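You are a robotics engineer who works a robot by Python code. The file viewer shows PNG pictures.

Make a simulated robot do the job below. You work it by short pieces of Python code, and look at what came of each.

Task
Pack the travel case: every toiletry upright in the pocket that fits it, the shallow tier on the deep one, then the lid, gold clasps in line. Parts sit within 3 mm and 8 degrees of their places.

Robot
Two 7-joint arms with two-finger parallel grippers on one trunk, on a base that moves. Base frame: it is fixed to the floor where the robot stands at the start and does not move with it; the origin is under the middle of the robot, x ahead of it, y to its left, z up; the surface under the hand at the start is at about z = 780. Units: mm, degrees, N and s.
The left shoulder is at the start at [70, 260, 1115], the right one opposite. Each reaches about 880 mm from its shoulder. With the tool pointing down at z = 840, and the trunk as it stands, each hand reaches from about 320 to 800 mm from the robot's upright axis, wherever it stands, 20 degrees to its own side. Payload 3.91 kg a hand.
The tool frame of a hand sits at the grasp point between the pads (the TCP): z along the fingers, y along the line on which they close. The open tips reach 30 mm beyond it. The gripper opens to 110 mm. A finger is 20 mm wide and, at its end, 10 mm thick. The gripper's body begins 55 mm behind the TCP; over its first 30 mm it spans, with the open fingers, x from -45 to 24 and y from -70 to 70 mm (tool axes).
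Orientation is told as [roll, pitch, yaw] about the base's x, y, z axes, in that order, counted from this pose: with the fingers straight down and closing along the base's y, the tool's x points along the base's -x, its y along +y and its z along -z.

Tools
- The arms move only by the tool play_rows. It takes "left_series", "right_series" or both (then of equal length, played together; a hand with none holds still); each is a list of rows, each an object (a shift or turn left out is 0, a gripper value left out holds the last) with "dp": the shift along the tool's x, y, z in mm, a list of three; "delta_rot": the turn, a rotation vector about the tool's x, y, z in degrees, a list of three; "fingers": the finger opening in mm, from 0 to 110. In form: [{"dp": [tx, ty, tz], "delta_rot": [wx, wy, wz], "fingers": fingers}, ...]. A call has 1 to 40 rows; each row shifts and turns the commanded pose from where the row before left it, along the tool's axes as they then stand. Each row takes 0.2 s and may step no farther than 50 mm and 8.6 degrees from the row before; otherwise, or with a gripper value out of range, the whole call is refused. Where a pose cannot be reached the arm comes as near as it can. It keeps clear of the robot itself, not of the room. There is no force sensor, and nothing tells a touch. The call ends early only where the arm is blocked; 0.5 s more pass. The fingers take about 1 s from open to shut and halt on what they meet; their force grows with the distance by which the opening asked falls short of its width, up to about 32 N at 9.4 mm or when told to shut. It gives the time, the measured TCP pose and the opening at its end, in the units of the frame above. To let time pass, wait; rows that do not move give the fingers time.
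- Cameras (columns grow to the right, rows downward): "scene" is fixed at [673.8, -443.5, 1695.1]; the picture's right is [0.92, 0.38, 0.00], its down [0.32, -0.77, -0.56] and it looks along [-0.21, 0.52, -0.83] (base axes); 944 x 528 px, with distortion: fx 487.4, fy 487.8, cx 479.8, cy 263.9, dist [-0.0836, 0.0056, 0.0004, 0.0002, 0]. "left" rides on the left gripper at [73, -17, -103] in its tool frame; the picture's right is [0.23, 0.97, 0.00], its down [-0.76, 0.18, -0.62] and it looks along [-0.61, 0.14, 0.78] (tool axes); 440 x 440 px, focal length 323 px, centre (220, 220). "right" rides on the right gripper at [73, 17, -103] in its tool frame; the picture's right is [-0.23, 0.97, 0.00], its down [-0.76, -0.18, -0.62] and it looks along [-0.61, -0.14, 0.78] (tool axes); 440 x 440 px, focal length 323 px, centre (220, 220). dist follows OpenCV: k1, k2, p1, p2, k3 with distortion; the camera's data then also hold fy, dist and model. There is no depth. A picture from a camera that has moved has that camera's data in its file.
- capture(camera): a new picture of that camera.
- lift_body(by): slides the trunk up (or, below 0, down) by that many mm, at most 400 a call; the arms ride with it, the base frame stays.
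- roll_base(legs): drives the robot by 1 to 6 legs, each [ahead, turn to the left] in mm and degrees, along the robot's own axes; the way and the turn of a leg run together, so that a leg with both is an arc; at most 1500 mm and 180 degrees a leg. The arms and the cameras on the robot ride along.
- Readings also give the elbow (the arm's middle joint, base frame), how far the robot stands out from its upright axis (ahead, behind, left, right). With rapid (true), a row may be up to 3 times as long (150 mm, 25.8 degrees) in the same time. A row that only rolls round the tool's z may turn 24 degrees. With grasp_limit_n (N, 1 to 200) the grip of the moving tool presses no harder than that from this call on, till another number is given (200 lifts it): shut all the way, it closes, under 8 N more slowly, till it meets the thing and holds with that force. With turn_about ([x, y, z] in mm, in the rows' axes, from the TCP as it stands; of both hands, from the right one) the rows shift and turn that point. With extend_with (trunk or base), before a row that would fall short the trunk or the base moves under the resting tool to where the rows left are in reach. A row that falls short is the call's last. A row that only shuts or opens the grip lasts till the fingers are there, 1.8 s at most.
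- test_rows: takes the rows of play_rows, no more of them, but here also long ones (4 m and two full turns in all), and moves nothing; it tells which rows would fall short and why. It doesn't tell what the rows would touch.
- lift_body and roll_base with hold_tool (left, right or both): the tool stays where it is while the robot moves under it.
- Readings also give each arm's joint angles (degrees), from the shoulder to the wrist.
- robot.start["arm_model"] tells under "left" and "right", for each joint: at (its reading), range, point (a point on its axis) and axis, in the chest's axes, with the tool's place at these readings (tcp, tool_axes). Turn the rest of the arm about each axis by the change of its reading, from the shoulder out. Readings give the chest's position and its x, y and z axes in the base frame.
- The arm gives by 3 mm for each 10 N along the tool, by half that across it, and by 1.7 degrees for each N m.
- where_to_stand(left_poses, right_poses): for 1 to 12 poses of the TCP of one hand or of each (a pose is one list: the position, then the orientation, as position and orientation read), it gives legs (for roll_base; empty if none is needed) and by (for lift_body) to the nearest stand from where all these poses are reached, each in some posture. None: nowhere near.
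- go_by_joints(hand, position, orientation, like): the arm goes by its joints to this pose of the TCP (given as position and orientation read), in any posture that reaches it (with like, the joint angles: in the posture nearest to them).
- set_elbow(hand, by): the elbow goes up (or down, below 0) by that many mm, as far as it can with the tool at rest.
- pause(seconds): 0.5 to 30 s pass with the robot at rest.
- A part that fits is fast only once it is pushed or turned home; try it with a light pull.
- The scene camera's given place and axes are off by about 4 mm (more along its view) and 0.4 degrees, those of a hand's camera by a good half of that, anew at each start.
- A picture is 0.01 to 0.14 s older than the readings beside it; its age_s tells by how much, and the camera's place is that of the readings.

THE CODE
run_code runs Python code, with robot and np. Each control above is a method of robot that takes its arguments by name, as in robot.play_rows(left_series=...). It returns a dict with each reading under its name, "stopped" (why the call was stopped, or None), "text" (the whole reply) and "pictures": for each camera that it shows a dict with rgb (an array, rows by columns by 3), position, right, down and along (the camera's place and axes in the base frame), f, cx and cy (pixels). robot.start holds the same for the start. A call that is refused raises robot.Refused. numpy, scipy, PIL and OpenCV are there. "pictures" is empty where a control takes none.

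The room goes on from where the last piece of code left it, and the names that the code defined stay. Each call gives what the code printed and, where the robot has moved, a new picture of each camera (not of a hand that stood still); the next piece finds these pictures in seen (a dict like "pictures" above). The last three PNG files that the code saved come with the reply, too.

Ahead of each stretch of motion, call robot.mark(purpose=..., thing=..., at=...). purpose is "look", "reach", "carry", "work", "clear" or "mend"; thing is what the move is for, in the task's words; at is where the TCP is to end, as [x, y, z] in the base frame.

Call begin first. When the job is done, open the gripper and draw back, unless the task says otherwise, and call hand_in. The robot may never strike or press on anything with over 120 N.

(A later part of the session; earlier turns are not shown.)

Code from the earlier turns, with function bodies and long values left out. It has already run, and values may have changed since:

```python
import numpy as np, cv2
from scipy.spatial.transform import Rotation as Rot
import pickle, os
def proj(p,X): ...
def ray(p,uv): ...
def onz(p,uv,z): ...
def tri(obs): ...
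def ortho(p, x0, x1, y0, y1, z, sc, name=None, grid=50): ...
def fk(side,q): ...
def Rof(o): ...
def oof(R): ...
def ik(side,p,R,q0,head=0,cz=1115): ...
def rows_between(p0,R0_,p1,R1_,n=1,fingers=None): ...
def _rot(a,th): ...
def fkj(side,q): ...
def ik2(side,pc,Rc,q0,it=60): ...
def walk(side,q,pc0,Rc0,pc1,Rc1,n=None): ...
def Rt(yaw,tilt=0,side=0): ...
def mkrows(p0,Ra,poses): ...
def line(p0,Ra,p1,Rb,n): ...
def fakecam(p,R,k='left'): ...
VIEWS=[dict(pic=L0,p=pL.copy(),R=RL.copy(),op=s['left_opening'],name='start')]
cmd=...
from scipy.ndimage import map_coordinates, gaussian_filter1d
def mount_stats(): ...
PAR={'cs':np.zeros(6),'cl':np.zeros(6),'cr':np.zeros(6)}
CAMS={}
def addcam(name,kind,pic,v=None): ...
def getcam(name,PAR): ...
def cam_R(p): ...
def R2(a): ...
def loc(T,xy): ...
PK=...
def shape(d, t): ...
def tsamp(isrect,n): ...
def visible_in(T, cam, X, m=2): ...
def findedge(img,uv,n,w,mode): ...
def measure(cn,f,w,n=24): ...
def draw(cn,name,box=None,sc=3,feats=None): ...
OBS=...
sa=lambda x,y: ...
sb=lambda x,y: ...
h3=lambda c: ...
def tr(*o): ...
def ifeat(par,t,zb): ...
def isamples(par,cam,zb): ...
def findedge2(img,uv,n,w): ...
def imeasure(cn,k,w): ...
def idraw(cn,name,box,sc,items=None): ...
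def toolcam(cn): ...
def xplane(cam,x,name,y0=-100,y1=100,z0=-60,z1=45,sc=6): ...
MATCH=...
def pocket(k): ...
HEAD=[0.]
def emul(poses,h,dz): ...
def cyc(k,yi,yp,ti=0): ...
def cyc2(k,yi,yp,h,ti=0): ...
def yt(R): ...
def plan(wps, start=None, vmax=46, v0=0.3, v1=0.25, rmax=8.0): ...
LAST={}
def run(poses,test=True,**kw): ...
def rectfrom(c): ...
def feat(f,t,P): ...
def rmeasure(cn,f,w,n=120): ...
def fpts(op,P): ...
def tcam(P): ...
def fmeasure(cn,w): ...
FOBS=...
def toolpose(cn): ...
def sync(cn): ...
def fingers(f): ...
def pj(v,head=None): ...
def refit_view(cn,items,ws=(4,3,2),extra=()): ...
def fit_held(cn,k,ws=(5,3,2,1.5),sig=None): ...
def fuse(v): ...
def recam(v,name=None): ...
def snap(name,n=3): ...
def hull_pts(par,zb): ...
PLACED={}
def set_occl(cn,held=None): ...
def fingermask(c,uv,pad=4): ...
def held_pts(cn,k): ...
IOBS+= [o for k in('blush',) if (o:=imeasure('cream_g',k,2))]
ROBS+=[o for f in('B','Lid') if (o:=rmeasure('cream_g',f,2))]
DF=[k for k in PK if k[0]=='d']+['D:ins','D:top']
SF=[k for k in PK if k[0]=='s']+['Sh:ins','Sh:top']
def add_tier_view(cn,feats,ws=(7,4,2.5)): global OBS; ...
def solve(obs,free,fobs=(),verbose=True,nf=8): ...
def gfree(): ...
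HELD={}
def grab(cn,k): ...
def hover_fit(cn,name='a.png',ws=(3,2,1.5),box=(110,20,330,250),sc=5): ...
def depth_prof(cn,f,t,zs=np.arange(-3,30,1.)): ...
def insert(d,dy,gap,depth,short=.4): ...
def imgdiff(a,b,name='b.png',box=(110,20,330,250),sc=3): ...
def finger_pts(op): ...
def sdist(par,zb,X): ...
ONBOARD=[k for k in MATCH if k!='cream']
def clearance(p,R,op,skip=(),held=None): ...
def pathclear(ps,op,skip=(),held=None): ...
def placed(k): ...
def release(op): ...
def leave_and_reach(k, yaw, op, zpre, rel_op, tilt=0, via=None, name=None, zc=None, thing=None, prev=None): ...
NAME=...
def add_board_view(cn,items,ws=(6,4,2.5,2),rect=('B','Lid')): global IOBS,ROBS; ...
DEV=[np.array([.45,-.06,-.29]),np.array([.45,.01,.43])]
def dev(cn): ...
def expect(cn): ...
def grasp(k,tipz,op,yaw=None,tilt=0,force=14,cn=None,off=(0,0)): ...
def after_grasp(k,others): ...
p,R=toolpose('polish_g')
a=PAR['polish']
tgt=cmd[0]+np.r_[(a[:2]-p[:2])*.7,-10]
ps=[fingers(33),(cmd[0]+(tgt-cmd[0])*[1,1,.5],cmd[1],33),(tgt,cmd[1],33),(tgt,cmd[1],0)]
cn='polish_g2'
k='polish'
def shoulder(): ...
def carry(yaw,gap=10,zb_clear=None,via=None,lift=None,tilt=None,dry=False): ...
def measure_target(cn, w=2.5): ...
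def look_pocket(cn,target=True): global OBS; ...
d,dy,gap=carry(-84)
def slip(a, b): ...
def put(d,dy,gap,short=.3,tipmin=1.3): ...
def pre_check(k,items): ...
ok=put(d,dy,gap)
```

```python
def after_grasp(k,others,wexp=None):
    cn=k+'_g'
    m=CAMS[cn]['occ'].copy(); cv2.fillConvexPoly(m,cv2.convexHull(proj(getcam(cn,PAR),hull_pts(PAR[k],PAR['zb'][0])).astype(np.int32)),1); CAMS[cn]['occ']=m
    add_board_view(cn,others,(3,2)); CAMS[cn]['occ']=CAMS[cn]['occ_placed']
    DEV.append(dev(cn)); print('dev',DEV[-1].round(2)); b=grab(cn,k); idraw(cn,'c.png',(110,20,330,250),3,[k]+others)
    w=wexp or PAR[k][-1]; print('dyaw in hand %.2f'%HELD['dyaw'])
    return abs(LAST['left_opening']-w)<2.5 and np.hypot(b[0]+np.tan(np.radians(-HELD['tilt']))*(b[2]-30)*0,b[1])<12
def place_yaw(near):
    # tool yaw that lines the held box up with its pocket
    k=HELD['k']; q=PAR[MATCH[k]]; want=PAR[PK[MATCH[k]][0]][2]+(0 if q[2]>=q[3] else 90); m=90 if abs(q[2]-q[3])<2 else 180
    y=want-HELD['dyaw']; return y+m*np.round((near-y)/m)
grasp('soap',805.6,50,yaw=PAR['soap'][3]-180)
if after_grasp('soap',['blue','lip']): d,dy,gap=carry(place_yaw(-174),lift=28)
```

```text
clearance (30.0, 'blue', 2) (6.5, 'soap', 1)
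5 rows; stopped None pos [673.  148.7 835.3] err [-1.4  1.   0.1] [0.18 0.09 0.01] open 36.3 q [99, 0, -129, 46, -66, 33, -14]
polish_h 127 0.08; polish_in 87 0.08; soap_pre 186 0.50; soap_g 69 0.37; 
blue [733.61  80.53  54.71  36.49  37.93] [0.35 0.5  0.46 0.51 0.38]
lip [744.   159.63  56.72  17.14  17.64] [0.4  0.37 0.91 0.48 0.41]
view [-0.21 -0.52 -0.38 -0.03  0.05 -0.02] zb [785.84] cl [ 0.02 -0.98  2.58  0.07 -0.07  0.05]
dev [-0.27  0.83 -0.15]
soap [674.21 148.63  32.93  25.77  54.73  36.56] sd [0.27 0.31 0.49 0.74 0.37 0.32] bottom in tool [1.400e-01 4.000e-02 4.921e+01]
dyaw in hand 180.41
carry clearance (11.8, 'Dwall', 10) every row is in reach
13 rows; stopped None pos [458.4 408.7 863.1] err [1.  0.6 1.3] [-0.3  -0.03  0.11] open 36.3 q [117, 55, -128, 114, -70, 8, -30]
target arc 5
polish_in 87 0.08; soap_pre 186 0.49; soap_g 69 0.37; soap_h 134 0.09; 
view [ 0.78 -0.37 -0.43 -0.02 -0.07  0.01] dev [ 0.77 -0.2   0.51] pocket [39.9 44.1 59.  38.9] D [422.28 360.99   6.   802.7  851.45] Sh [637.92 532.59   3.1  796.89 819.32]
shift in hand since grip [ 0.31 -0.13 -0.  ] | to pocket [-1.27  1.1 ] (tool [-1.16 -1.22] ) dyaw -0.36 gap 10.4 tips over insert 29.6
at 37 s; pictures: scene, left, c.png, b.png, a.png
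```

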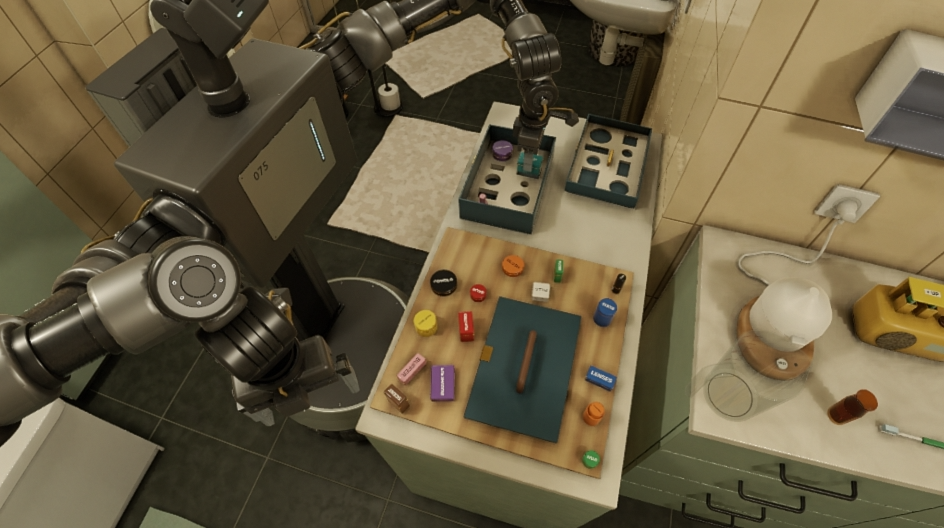

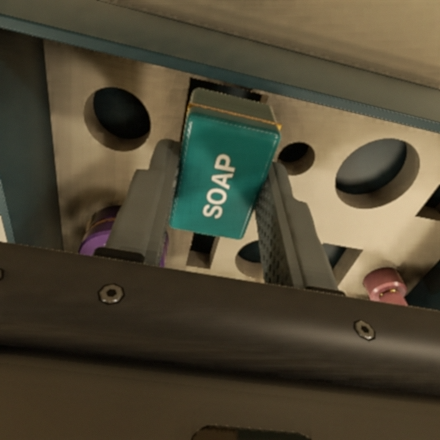

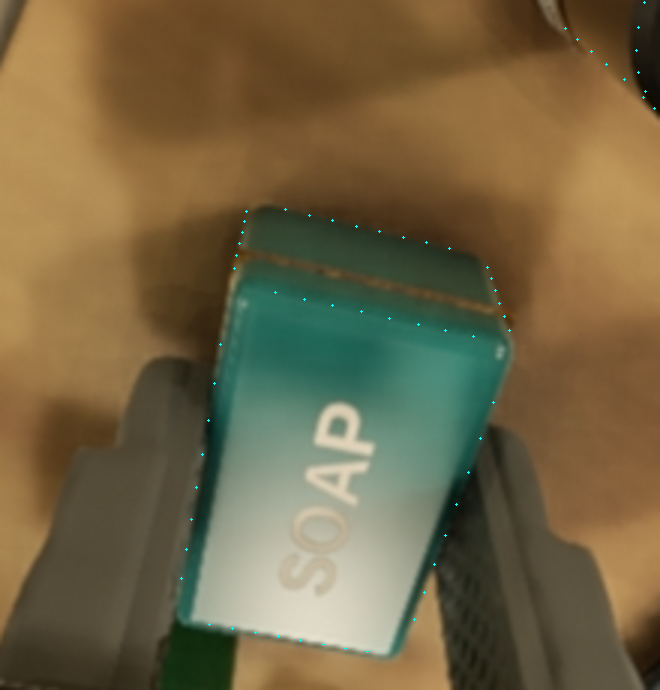

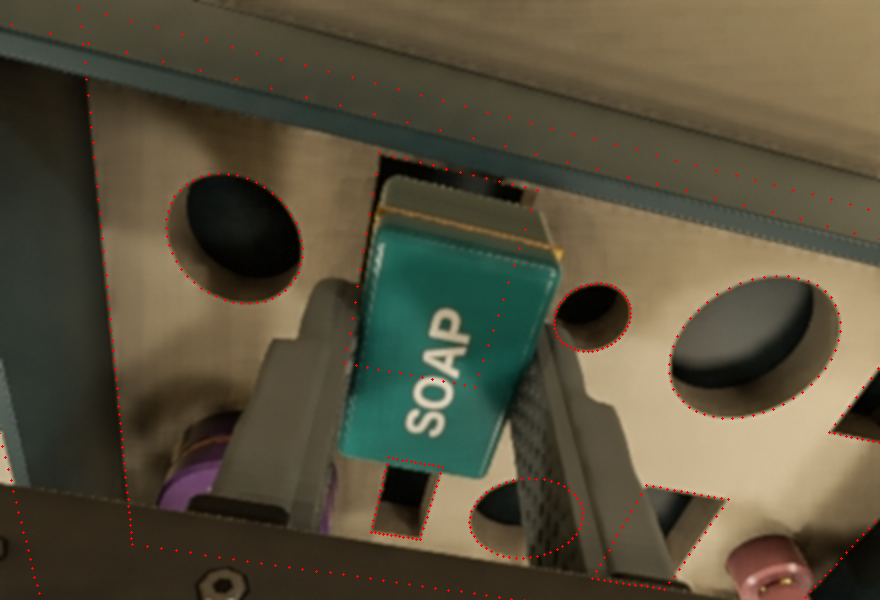

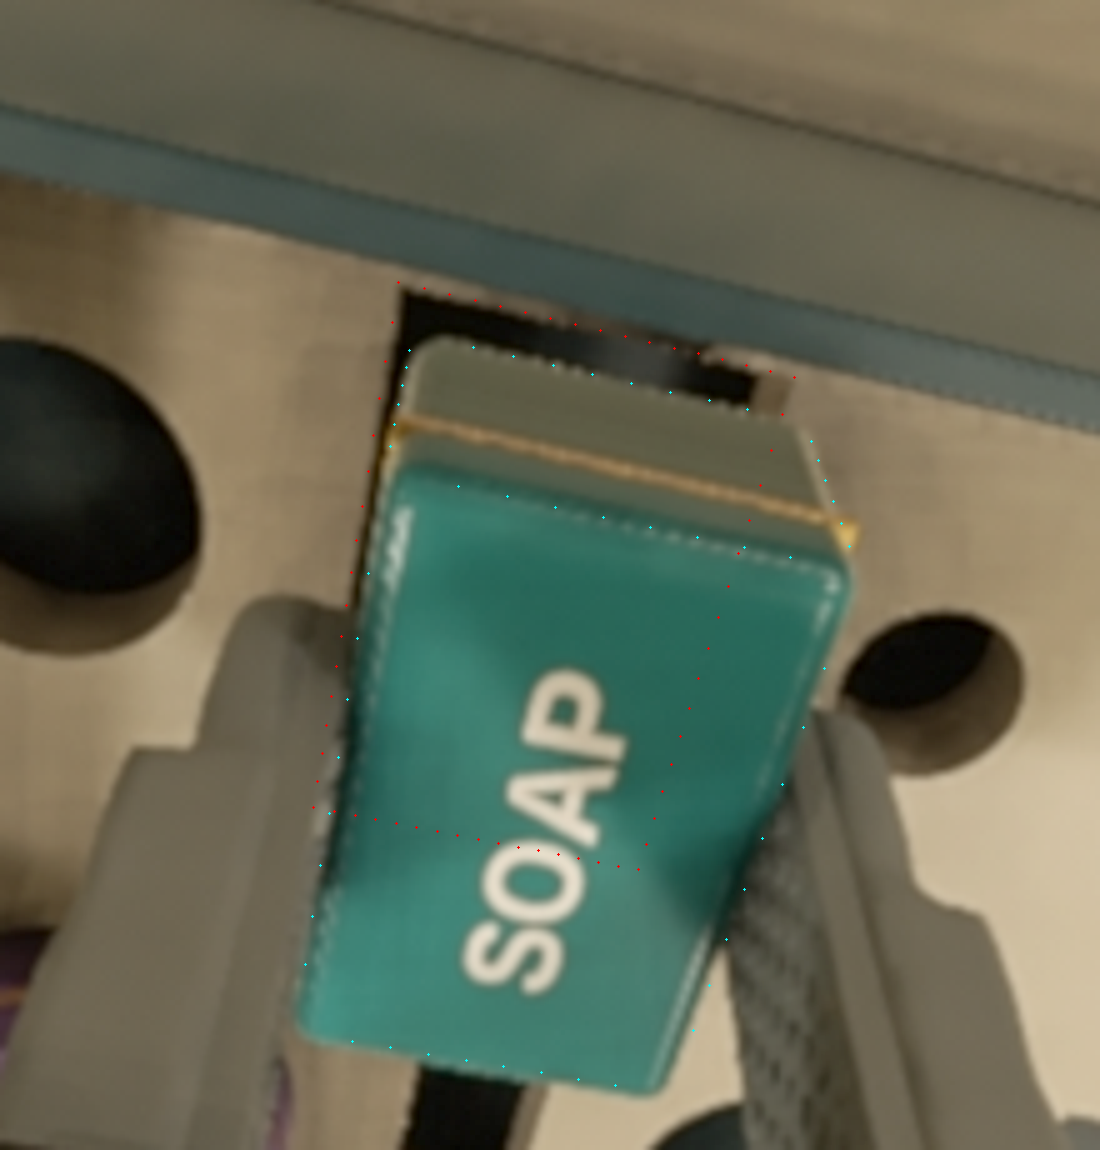

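```python
_grab0=grab
def grab(cn,k):
    b=_grab0(cn,k)
    if len(PAR[k])==6:
        raw=HELD['dyaw']; HELD['dyaw']=90*np.round(raw/90); print('fitted yaw in hand off by %.2f'%(raw-HELD['dyaw']))
    return b
_hf0=hover_fit
def hover_fit(cn,**kw):
    d,dy,gap=_hf0(cn,sc=3,**kw)
    if len(HELD['par'])==6:
        y,t=yt(toolpose(cn)[1]); dy2=place_yaw(y)-y; print('dyaw by pads %.2f'%dy2); dy=.75*dy2+.25*dy
    return d,dy,gap
ok=put(d,.2,gap)
if ok:
    leave_and_reach('floss',106.3-360,28,880,43); pre_check('floss',['floss','pills','blush','lip'])
```

```text
short of floor 0.3
6 rows; stopped None pos [456.6 409.1 834.2] err [ 0.1  0.3 -1.8] [-0.1  -0.01  0.01] open 36.3 q [113, 55, -128, 113, -67, 5, -30]
in: bottom vs pocket [ -0.78  -0.87 -16.54] dev [-0.04 -0.47 -0.61] slip px [1. 0. 0.] opening 36.3
path clearance (17.6, 'Dwall', 3) own (3.0, 'soap*', 0)
1 rows; stopped None pos [457.3 408.3 836. ] err [ 0.8 -0.5  0. ] [-0.1  -0.01  0.01] open 43.6 q [113, 55, -128, 113, -67, 5, -30]
14 rows; stopped None pos [614. 146. 879.] err [-0.9 -0.2 -1. ] [0.19 0.06 0.1 ] open 28.1 q [109, 8, -127, 75, -62, 27, -96]
soap_g 69 0.37; soap_h 134 0.09; soap_in 78 0.11; floss_pre 167 0.58; 
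floss [615.01 146.41  44.15 107.08  32.3   14.27] [0.31 0.32 0.67 1.17 0.51 0.36]
pills [594.06  89.47  19.    13.67  34.69  34.95] [0.33 0.3  0.45 0.59 0.33 0.26]
blush [516.77 130.21  17.54  45.52  46.54] [0.36 0.35 0.68 0.5  0.39]
lip [744.07 159.95  56.38  17.2   17.8 ] [0.38 0.34 0.9  0.48 0.4 ]
view [ 0.11 -0.26 -0.4  -0.01 -0.   -0.01] zb [786.29] cl [-0.06 -1.    2.14  0.08 -0.11  0.03]
moved [ 0.1  0.2 -0.   0.8 -0.4  0.3]
at 43 s; pictures: scene, left, c.png, a.png
```

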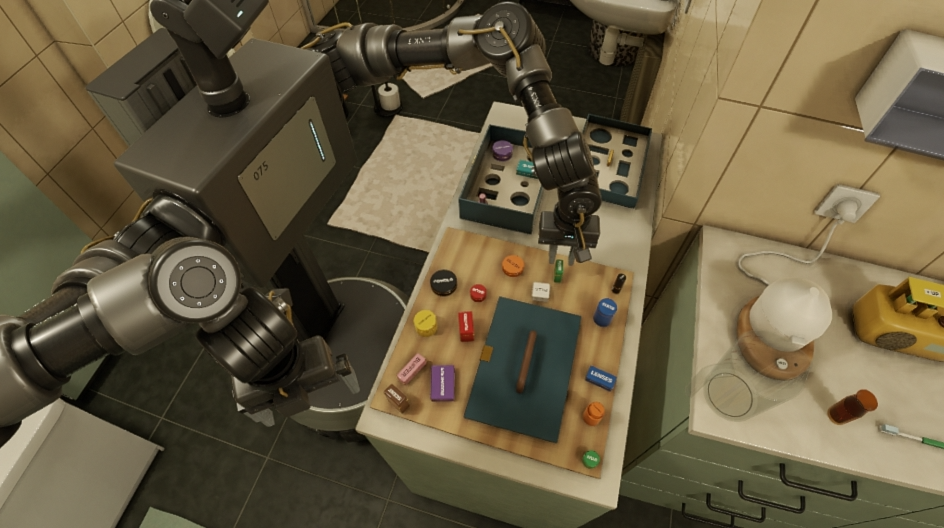

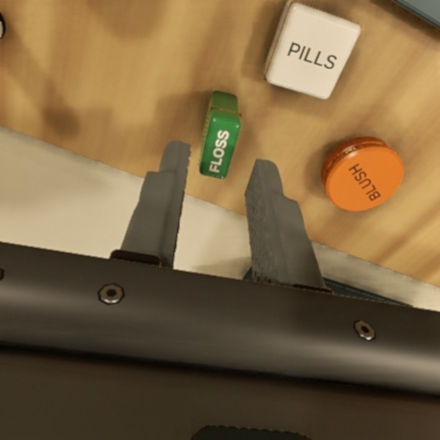

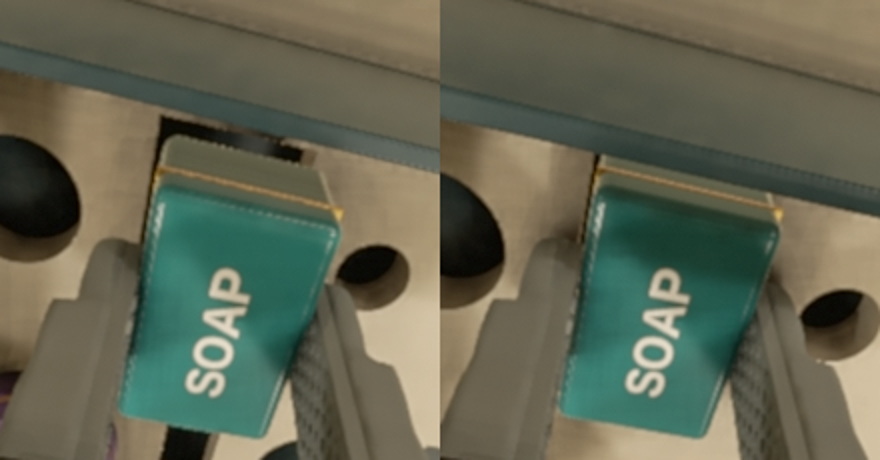

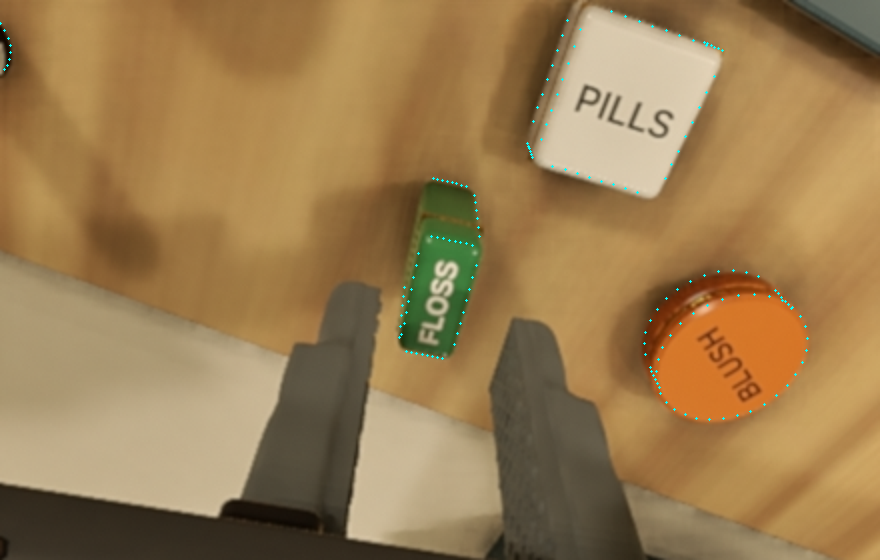

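```python
FOBS+= [fmeasure(cn,2.5) for cn in('polish_pre','soap_pre','floss_pre')]
def reweight():
    for o in IOBS: o['sg']=2. if o['cam'][0] in 'SR' else 3.5
reweight(); sd=solve(OBS+IOBS+ROBS,gfree(),FOBS,nf=4)
for k in ['cl','fin','zb','D','Sh','floss']: print(k,PAR[k].round(2),sd[k].round(2))
grasp('floss',810.5,28,yaw=PAR['floss'][3]-360)
if after_grasp('floss',['pills','blush']): d,dy,gap=carry(place_yaw(-174),lift=30)
reweight()
```

```text
soap_g 69 0.55; soap_h 134 0.09; soap_in 78 0.10; floss_pre 167 0.56; 
cl [-0.25 -1.05  2.37  0.06 -0.13  0.04] [0.18 0.31 0.4  0.07 0.06 0.06]
fin [ 9.55 29.89] [0.15 0.29]
zb [785.46] [0.67]
D [422.19 361.2    5.99 802.64 851.26] [0.23 0.27 0.09 0.54 0.81]
Sh [637.92 532.93   3.09 796.85 819.14] [0.53 0.63 0.2  0.73 1.21]
floss [614.98 146.39  44.64 107.14  32.33  14.19] [0.42 0.45 1.02 1.91 0.78 0.58]
clearance (22.3, 'pills', 3) (6.9, 'floss', 1)
5 rows; stopped None pos [615.2 146.4 841.3] err [0.1 0.2 0.5] [ 0.07  0.12 -0.34] open 15.3 q [105, 8, -127, 74, -60, 24, -96]
soap_h 134 0.09; soap_in 78 0.10; floss_pre 167 0.52; floss_g 114 0.50; 
pills [594.06  89.56  19.86  13.46  34.61  34.86] [0.37 0.3  0.63 0.68 0.38 0.34]
blush [516.7  130.39  17.87  45.47  46.94] [0.4  0.37 0.65 0.56 0.47]
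view [-0.03 -0.42  0.04 -0.02  0.01 -0.03] zb [785.65] cl [-0.26 -1.06  2.46  0.06 -0.13  0.03]
dev [ 0.36 -0.1  -0.19]
floss [615.1  147.51  43.72 107.07  31.95  14.18] sd [0.7  0.31 0.59 2.36 0.48 0.7 ] bottom in tool [-1.35 -0.13 54.93]
fitted yaw in hand off by 0.18
dyaw in hand 360.00
carry clearance (12.7, 'Dwall', 6) every row is in reach
16 rows; stopped None pos [379.1 394.6 865.8] err [-0.8  1.9 -2. ] [ 0.01 -0.1  -0.09] open 15.3 q [120, 62, -127, 132, -74, 3, -18]
target arc 19
soap_in 78 0.10; floss_pre 167 0.52; floss_g 114 0.50; floss_h 101 0.10; 
view [-0.54 -0.01  0.88  0.01  0.03  0.02] dev [-1.24  0.95 -1.66] pocket [-40.   35.9  36.   18. ] D [422.28 361.11   5.97 802.67 851.39] Sh [637.87 532.67   3.09 796.96 819.36]
shift in hand since grip [-0.25 -0.17 -0.  ] | to pocket [ 1.65 -1.21] (tool [1.52 1.37] ) dyaw -0.09 gap 8.5 tips over insert 33.5
dyaw by pads 0.04
at 49 s; pictures: scene, left, c.png, b.png, a.png
```

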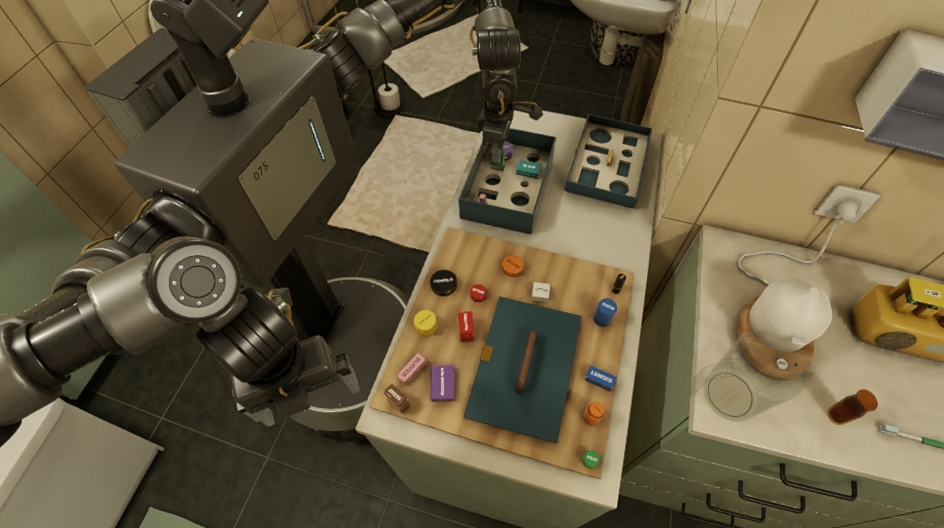

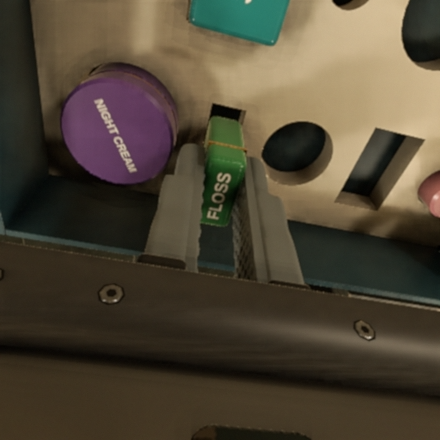

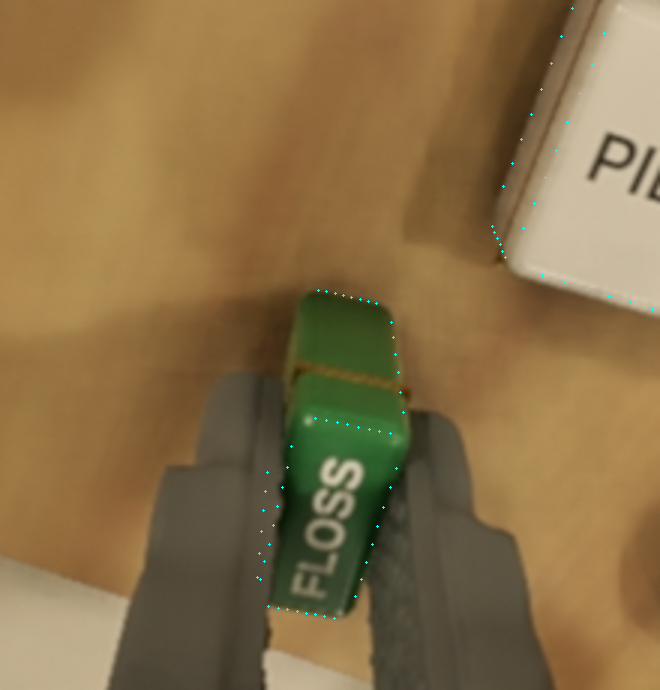

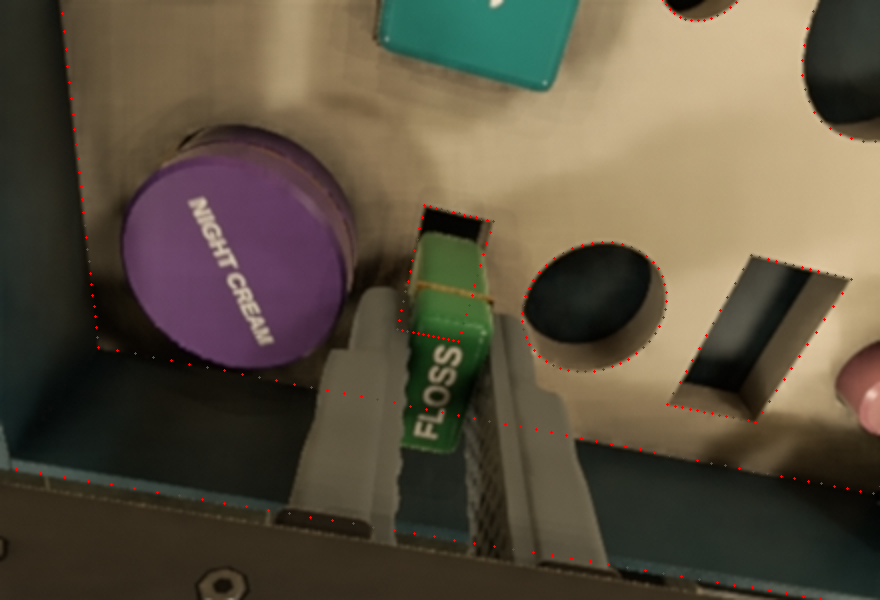

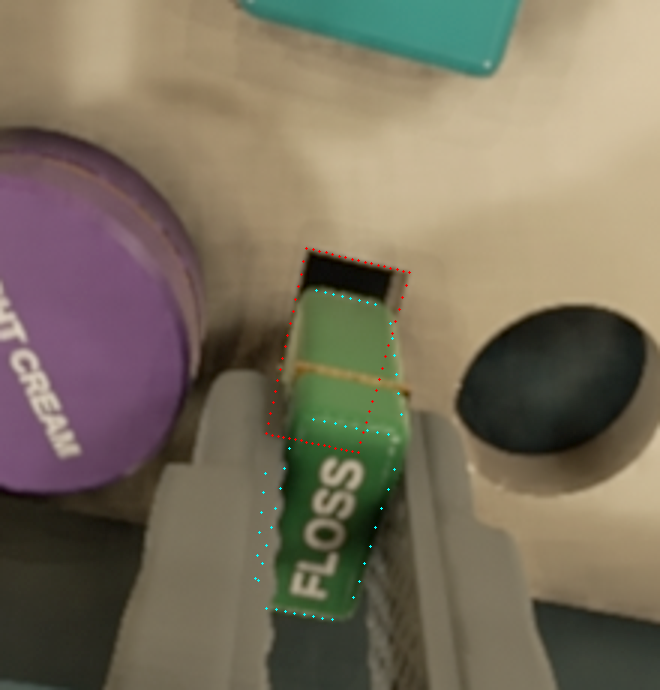

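```python
for v in VIEWS[2:]:
    n=v['name']; p,R=toolpose(n); f=pj(v)+[-.4,0,1115]; print(n.ljust(11),'vis-cmd',(p-v['cmd'][0]).round(1),'fk-cmd',(f-v['cmd'][0]).round(1),'vis-fk',(p-f).round(1))
def expect(cn): return .25*dev(cn)+.75*np.mean(DEV[-6:],0)
_hf1=hover_fit
def hover_fit(cn,**kw):
    d,dy,gap=_hf1(cn,**kw); p,R=toolpose(cn); yv=R[:,1]; yo=(np.r_[PAR['H'][:2],p[2]]-p)@yv
    d=d+.7*yo*yv[:2]; print('y in hand %.2f -> d'%yo,d.round(2)); return d,dy,gap
def nudge(d,dy,gap,to=3.):
    cn=VIEWS[-1]['name']; e=dev(cn)-expect(cn); B=cmd[1]@HELD['b']; Rz=Rot.from_euler('z',dy,degrees=True).as_matrix()
    p=cmd[0]+np.r_[d+e[:2],0]+B-Rz@B; dz=gap-e[2]-to
    run([(p-[0,0,dz*f],Rz@cmd[1],None) for f in(.4,.8,1)]); return look_pocket(cn+'2',target=False)
d,dy,gap=hover_fit('floss_h'); d,dy,gap=nudge(d,dy,gap)
```

```text
cream_pre   vis-cmd [-0.5 -2.  -0.1] fk-cmd [-0.8 -0.5  0.7] vis-fk [ 0.3 -1.5 -0.8]
cream_g     vis-cmd [ 0.4 -0.1 -0.3] fk-cmd [-0.  -0.1  0.3] vis-fk [ 0.4  0.  -0.6]
cream_h     vis-cmd [-0.4  1.1  0.7] fk-cmd [-0.9  1.3  0.9] vis-fk [ 0.6 -0.2 -0.2]
cream_in    vis-cmd [0.4 0.1 0.2] fk-cmd [-0.3 -0.2  0.1] vis-fk [0.7 0.3 0.1]
polish_pre  vis-cmd [-0.4 -0.   0. ] fk-cmd [-1.4 -1.1 -0.9] vis-fk [1.  1.1 0.9]
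polish_g    vis-cmd [-0.4  1.1 -0.1] fk-cmd [-1.5  0.6 -1.1] vis-fk [1.  0.5 1. ]
polish_g2   vis-cmd [-0.   0.8  0.1] fk-cmd [-0.6  1.2  0.2] vis-fk [ 0.6 -0.4 -0.1]
polish_h    vis-cmd [-0.   0.7  0.8] fk-cmd [-0.   0.2  0.3] vis-fk [0.  0.4 0.5]
polish_in   vis-cmd [0.2 0.4 0. ] fk-cmd [-0.  -0.2 -0.5] vis-fk [0.2 0.6 0.5]
soap_pre    vis-cmd [-0.4  0.2  0.6] fk-cmd [-1.6  0.7 -1.8] vis-fk [ 1.2 -0.5  2.3]
soap_g      vis-cmd [-0.5  1.  -0. ] fk-cmd [-2.1  0.9 -0.8] vis-fk [1.5 0.1 0.8]
soap_h      vis-cmd [ 0.8 -0.2  0.7] fk-cmd [-0.1 -0.4  0.8] vis-fk [ 0.9  0.2 -0.1]
soap_in     vis-cmd [ 0.  -0.4 -0.5] fk-cmd [-0.7 -0.3  0. ] vis-fk [ 0.7 -0.2 -0.5]
floss_pre   vis-cmd [-0.2  0.  -0.3] fk-cmd [-1.  -0.2 -0.8] vis-fk [0.7 0.2 0.5]
floss_g     vis-cmd [ 0.4 -0.1 -0.2] fk-cmd [-0.6  0.1 -1.1] vis-fk [ 1.  -0.3  0.9]
floss_h     vis-cmd [-1.2  1.  -1.7] fk-cmd [-1.9  1.2 -1.3] vis-fk [ 0.7 -0.2 -0.4]
shift in hand since grip [-0.25 -0.17 -0.  ] | to pocket [ 1.65 -1.21] (tool [1.52 1.37] ) dyaw -0.09 gap 8.5 tips over insert 33.5
dyaw by pads 0.04
y in hand -0.37 -> d [ 1.62 -0.96]
3 rows; stopped None pos [380.3 391.  859.9] err [-0.3 -1.2 -1.2] [ 0.01 -0.1  -0.1 ] open 15.3 q [118, 61, -127, 132, -73, 2, -18]
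floss_pre 167 0.55; floss_g 114 0.51; floss_h 101 0.09; floss_h2 81 0.11; 
view [ 0.13 -0.16  0.12 -0.02  0.    0.01] dev [ 0.12 -0.05 -0.66] pocket [-40.   35.9  36.   18. ] D [422.26 361.12   5.97 802.68 851.41] Sh [637.86 532.68   3.09 796.97 819.35]
shift in hand since grip [-0.07 -0.3  -0.  ] | to pocket [-0.55  0.26] (tool [-0.52 -0.31] ) dyaw 0.03 gap 2.9 tips over insert 27.8
dyaw by pads 0.06
y in hand -0.41 -> d [-0.58  0.54]
at 50 s; pictures: scene, left, b.png, a.png
```

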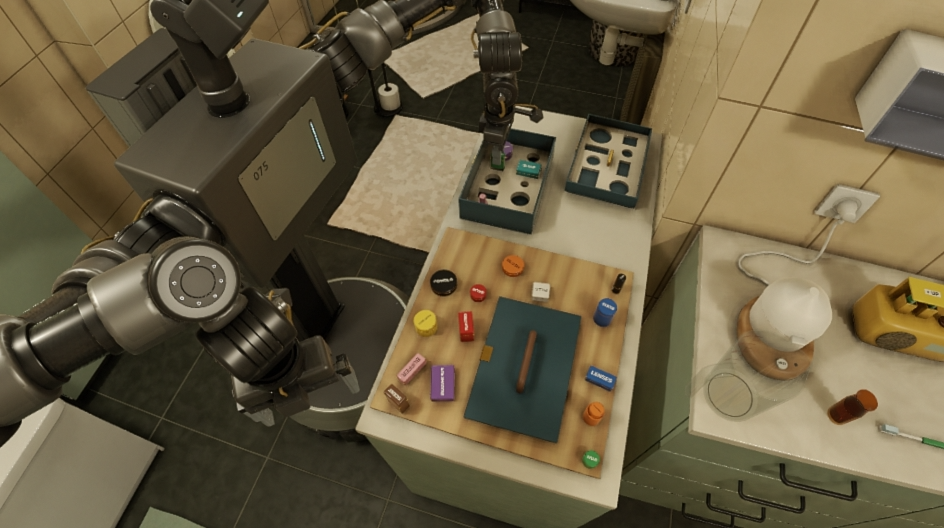

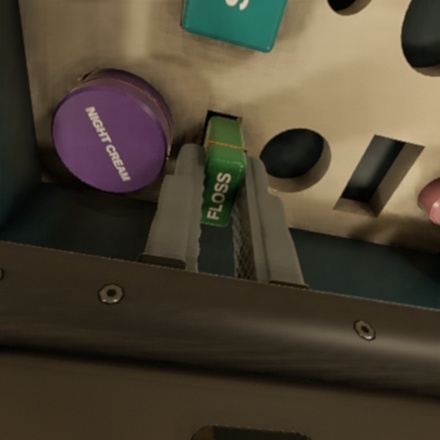

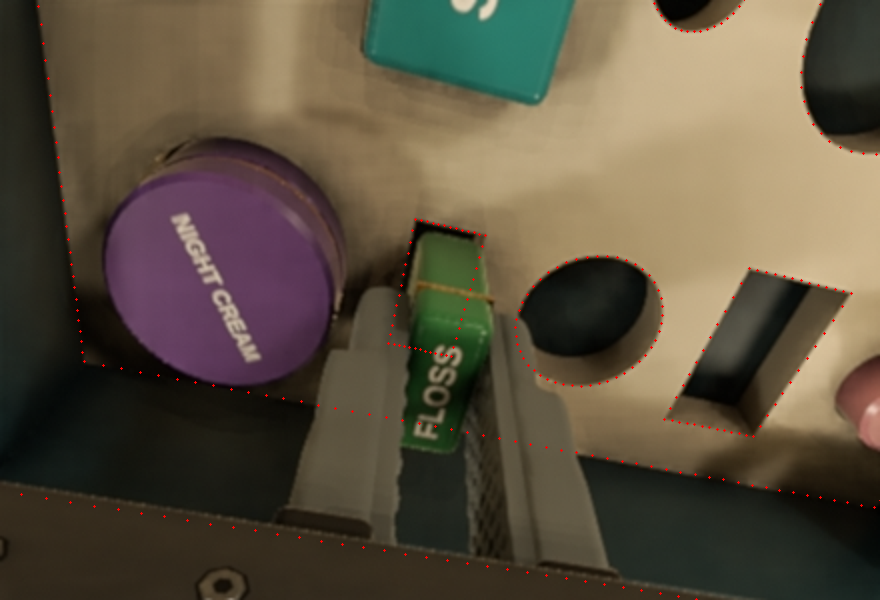

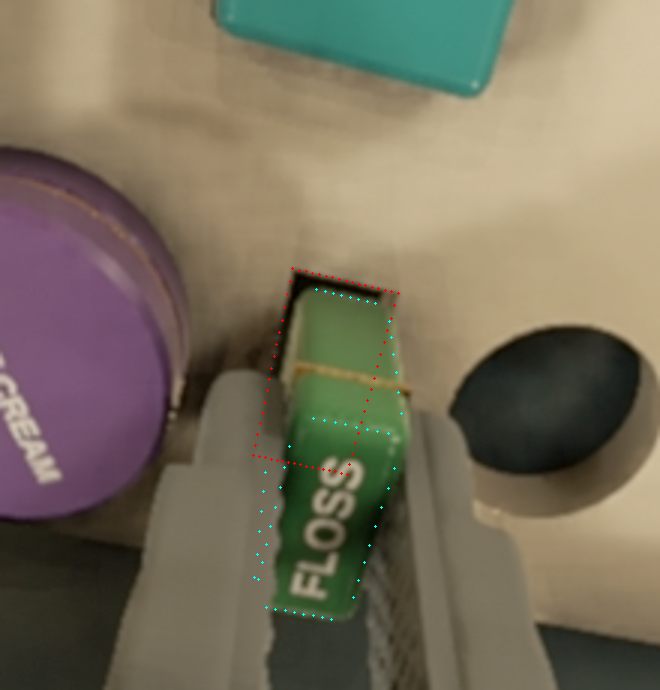

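```python
def expect(cn): return .1*dev(cn)+.9*np.mean(DEV[-6:],0)
ok=put(d,dy,gap)
if ok:
    leave_and_reach('plast',115.4-360,42,880,21); pre_check('plast',['plast','wax','balm','powder','eye','buffer']); reweight()
```

```text
short of floor 0.3
6 rows; stopped None pos [379.7 393.1 841.8] err [-0.4  0.7 -0.3] [ 0.01 -0.1  -0.25] open 15.3 q [115, 61, -127, 131, -71, -1, -18]
in: bottom vs pocket [  0.17  -0.4  -15.79] dev [ 0.15 -0.07 -0.31] slip px [1. 0. 0.] opening 15.3
path clearance (5.4, 'cream*', 0) own (2.9, 'floss*', 0)
1 rows; stopped None pos [379.8 393.1 841.6] err [-0.3  0.7 -0.5] [ 0.01 -0.1  -0.15] open 21.3 q [115, 61, -127, 131, -71, -1, -18]
14 rows; stopped None pos [479.7 -49.9 880. ] err [-1.6  0.1  0. ] [-0.   -0.22  0.  ] open 42.5 q [110, -10, -114, 88, -63, 20, -56]
floss_h 101 0.08; floss_h2 81 0.11; floss_in 75 0.10; plast_pre 159 0.40; 
plast [481.58 -49.61  42.26 117.52  45.48  27.14] [0.47 0.51 0.97 0.92 0.63 0.44]
wax [400.76 -72.37  34.79  43.27  44.55] [0.58 0.52 0.79 0.74 0.53]
balm [471.47  38.24  18.98  33.25  32.61] [0.61 0.72 1.07 0.84 0.89]
powder [392.31  34.13  17.32  56.33  57.15] [0.57 0.62 0.9  0.65 0.57]
eye [ 483.74 -171.15   17.01  113.18   66.32   42.51] [0.78 0.66 1.46 1.38 0.79 0.87]
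buffer [ 415.84 -168.46   19.93   73.38   59.95   20.38] [0.64 0.59 0.94 1.36 0.75 0.66]
view [ 0.48 -0.43 -0.08 -0.04 -0.04 -0.01] zb [785.92] cl [-0.19 -1.01  2.47  0.04 -0.11  0.03]
moved [ 0.3  0.4 -0.9  1.9 -1.   0.6]
at 55 s; pictures: scene, left, c.png, a.png
```

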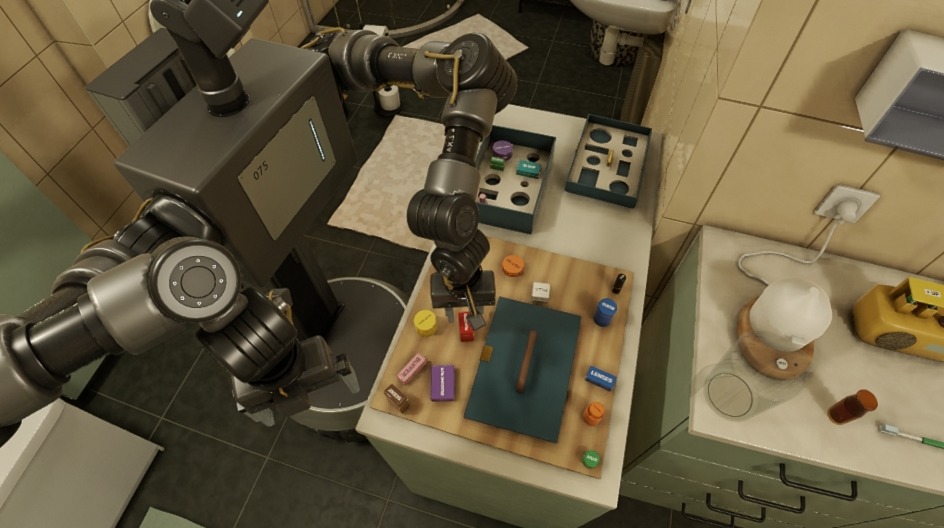

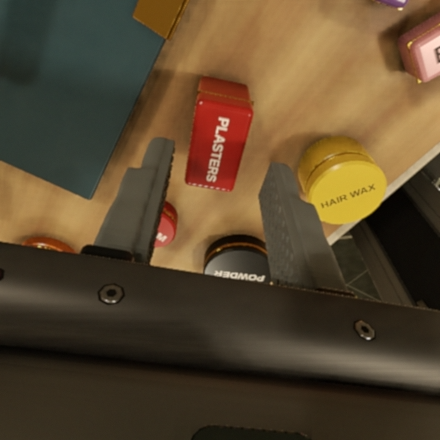

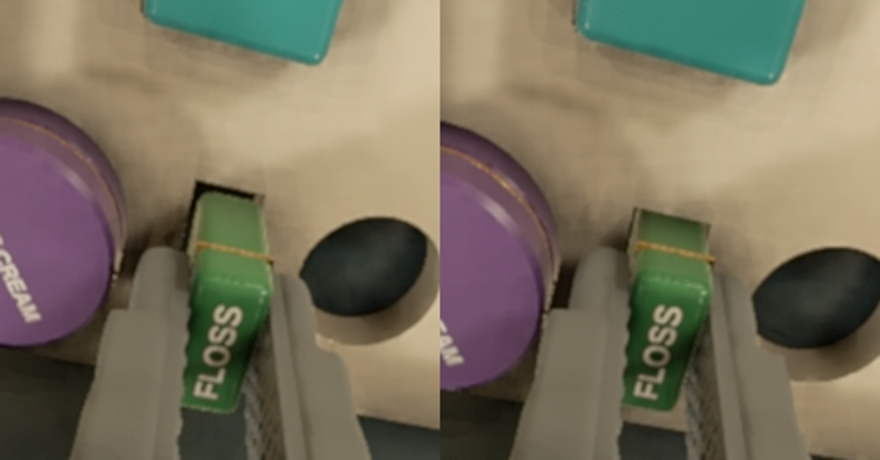

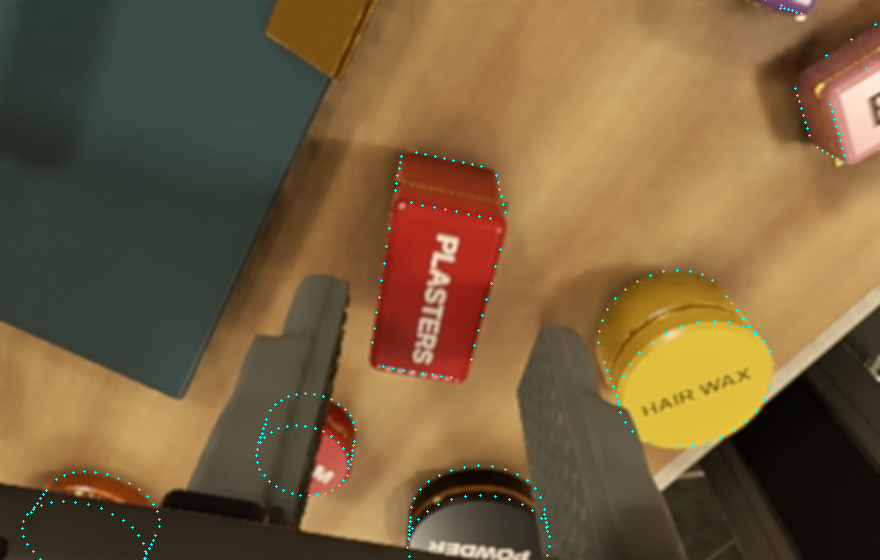

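```python
grasp('plast',811.5,42,yaw=PAR['plast'][3]-360)
if after_grasp('plast',['wax']): d,dy,gap=carry(place_yaw(-174),lift=35)
reweight(); os.remove('c.png'); os.remove('b.png')
```

```text
clearance (18.4, 'lid', 3) (7.4, 'plast', 1)
5 rows; stopped None pos [480.7 -49.1 840. ] err [-0.9  0.6 -1.7] [ 0.05 -0.09 -0.02] open 27.4 q [107, -11, -117, 88, -61, 18, -54]
floss_h2 81 0.11; floss_in 75 0.10; plast_pre 159 0.48; plast_g 41 0.35; 
wax [400.91 -72.3   34.94  43.32  44.69] [0.57 0.47 0.66 0.71 0.52]
view [ 0.14 -0.19  0.05 -0.02 -0.01 -0.  ] zb [785.95] cl [-0.17 -1.01  2.47  0.04 -0.11  0.03]
dev [-0.3   0.06 -0.78]
plast [481.61 -48.96  42.34 117.25  45.52  27.13] sd [0.52 0.36 0.67 1.37 0.55 0.7 ] bottom in tool [-0.42 -0.57 55.01]
fitted yaw in hand off by -0.24
dyaw in hand 360.00
carry clearance (7.1, 'polish*', 13) every row is in reach
14 rows; stopped None pos [388.8 301.4 866.3] err [-0.2  1.3 -2.1] [-0.02  0.2  -0.07] open 27.4 q [112, 46, -119, 135, -71, 2, 1]
target arc 16
floss_in 75 0.11; plast_pre 159 0.50; plast_g 41 0.35; plast_h 90 0.12; 
view [-0.08 -0.61  0.27 -0.03  0.    0.02] dev [ 0.    0.74 -1.45] pocket [-39.8 -56.9  49.9  30.1] D [422.29 361.14   5.96 802.94 851.73] Sh [637.71 532.51   3.09 797.3  819.73]
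shift in hand since grip [ 0.15 -0.46  0.  ] | to pocket [-0.01 -1.43] (tool [-0.16  1.42] ) dyaw -0.60 gap 9.0 tips over insert 34.0
dyaw by pads -0.00
y in hand -1.08 -> d [-0.09 -0.68]
at 61 s; pictures: scene, left, a.png
```

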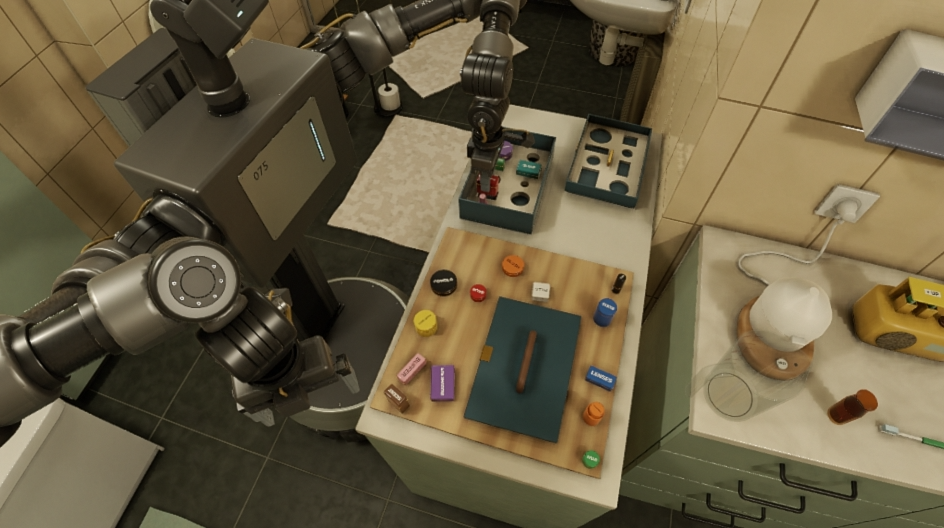

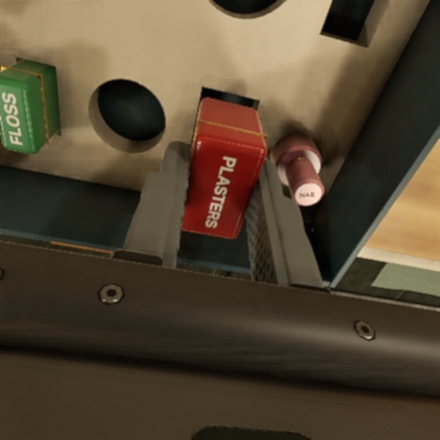

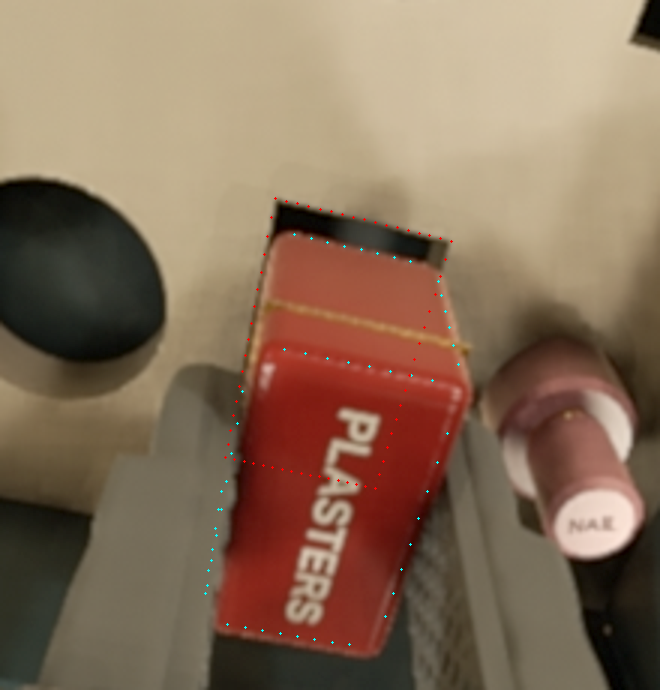

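```python
def hover_fit(cn,**kw):
    d,dy,gap=_hf1(cn,**kw); p,R=toolpose(cn); yv=R[:,1]; yo=(np.r_[PAR['H'][:2],p[2]]-p)@yv
    d=d+(.95 if len(HELD['par'])==6 else .6)*yo*yv[:2]; print('y in hand %.2f -> d'%yo,d.round(2)); return d,dy,gap
ok=put(np.array([.1,-.35]),0,gap)
pk_=pocket('d8'); placed('plast')
for y in(-129,-140,-174,-210,-219): print(y,clearance(np.r_[pk_[:2],838],Rt(y),51,['wax']),clearance(np.r_[PAR['wax'][:2],838],Rt(y),60,['wax','plast']))
if ok:
    leave_and_reach('wax',-174,60,872,32.5); pre_check('wax',['wax','buffer','eye','scent','powder']); reweight()
```

```text
short of floor 0.3
6 rows; stopped None pos [388.1 301.3 842.5] err [-1.   1.  -0.2] [-0.01  0.1  -0.07] open 27.4 q [108, 46, -120, 134, -70, -2, 0]
in: bottom vs pocket [ -0.58   1.42 -16.49] dev [-0.59  0.89 -1.24] slip px [1. 0. 0.] opening 27.4
-129 [(8.3, 'Dwall'), (26.8, 'plast*'), (43.5, 'soap*')] [(33.3, 'buffer'), (46.9, 'powder'), (50.9, 'eye')]
-140 [(13.0, 'Dwall'), (33.5, 'plast*'), (40.4, 'soap*')] [(27.7, 'buffer'), (41.7, 'powder'), (51.3, 'eye')]
-174 [(33.6, 'Dwall'), (39.2, 'soap*'), (47.2, 'plast*')] [(25.6, 'buffer'), (38.5, 'powder'), (52.7, 'eye')]
-210 [(12.1, 'Dwall'), (26.9, 'plast*'), (40.9, 'soap*')] [(35.4, 'buffer'), (41.4, 'powder'), (72.1, 'eye')]
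-219 [(8.3, 'Dwall'), (22.6, 'plast*'), (40.6, 'polish*')] [(41.3, 'buffer'), (45.4, 'powder'), (73.7, 'balm')]
path clearance (3.7, 'polish*', 0) own (2.5, 'plast*', 0)
1 rows; stopped None pos [388.  301.2 842.5] err [-1.1  0.9 -0.2] [-0.01  0.1  -0.07] open 32.1 q [108, 46, -120, 134, -70, -2, 0]
12 rows; stopped None pos [401.3 -72.3 872.1] err [0.4 0.  0.1] [-0.01  0.1  -0.  ] open 60.3 q [109, -12, -108, 100, -66, 14, 29]
plast_g 41 0.31; plast_h 90 0.12; plast_in 58 0.08; wax_pre 172 0.40; 
wax [400.57 -72.26  34.69  43.97  44.66] [0.47 0.37 0.69 0.55 0.38]
buffer [ 415.73 -168.63   20.93   72.47   60.19   20.98] [0.5  0.52 0.78 0.78 0.56 0.56]
eye [ 483.39 -171.1    17.36  113.54   66.49   42.61] [0.6  0.57 0.97 0.99 0.72 0.77]
scent [ 421.01 -236.8    52.94  -19.29   38.12   20.03] [0.69 0.7  1.29 2.1  0.76 0.75]
powder [392.04  33.92  17.19  56.41  57.51] [0.46 0.51 0.82 0.58 0.49]
view [-0.1  -0.55 -0.05 -0.05  0.01  0.02] zb [786.04] cl [-0.16 -1.07  2.38  0.05 -0.09  0.02]
moved [-0.3  0.  -0.2  0.6 -0. ]
at 66 s; pictures: scene, left, c.png, a.png
```

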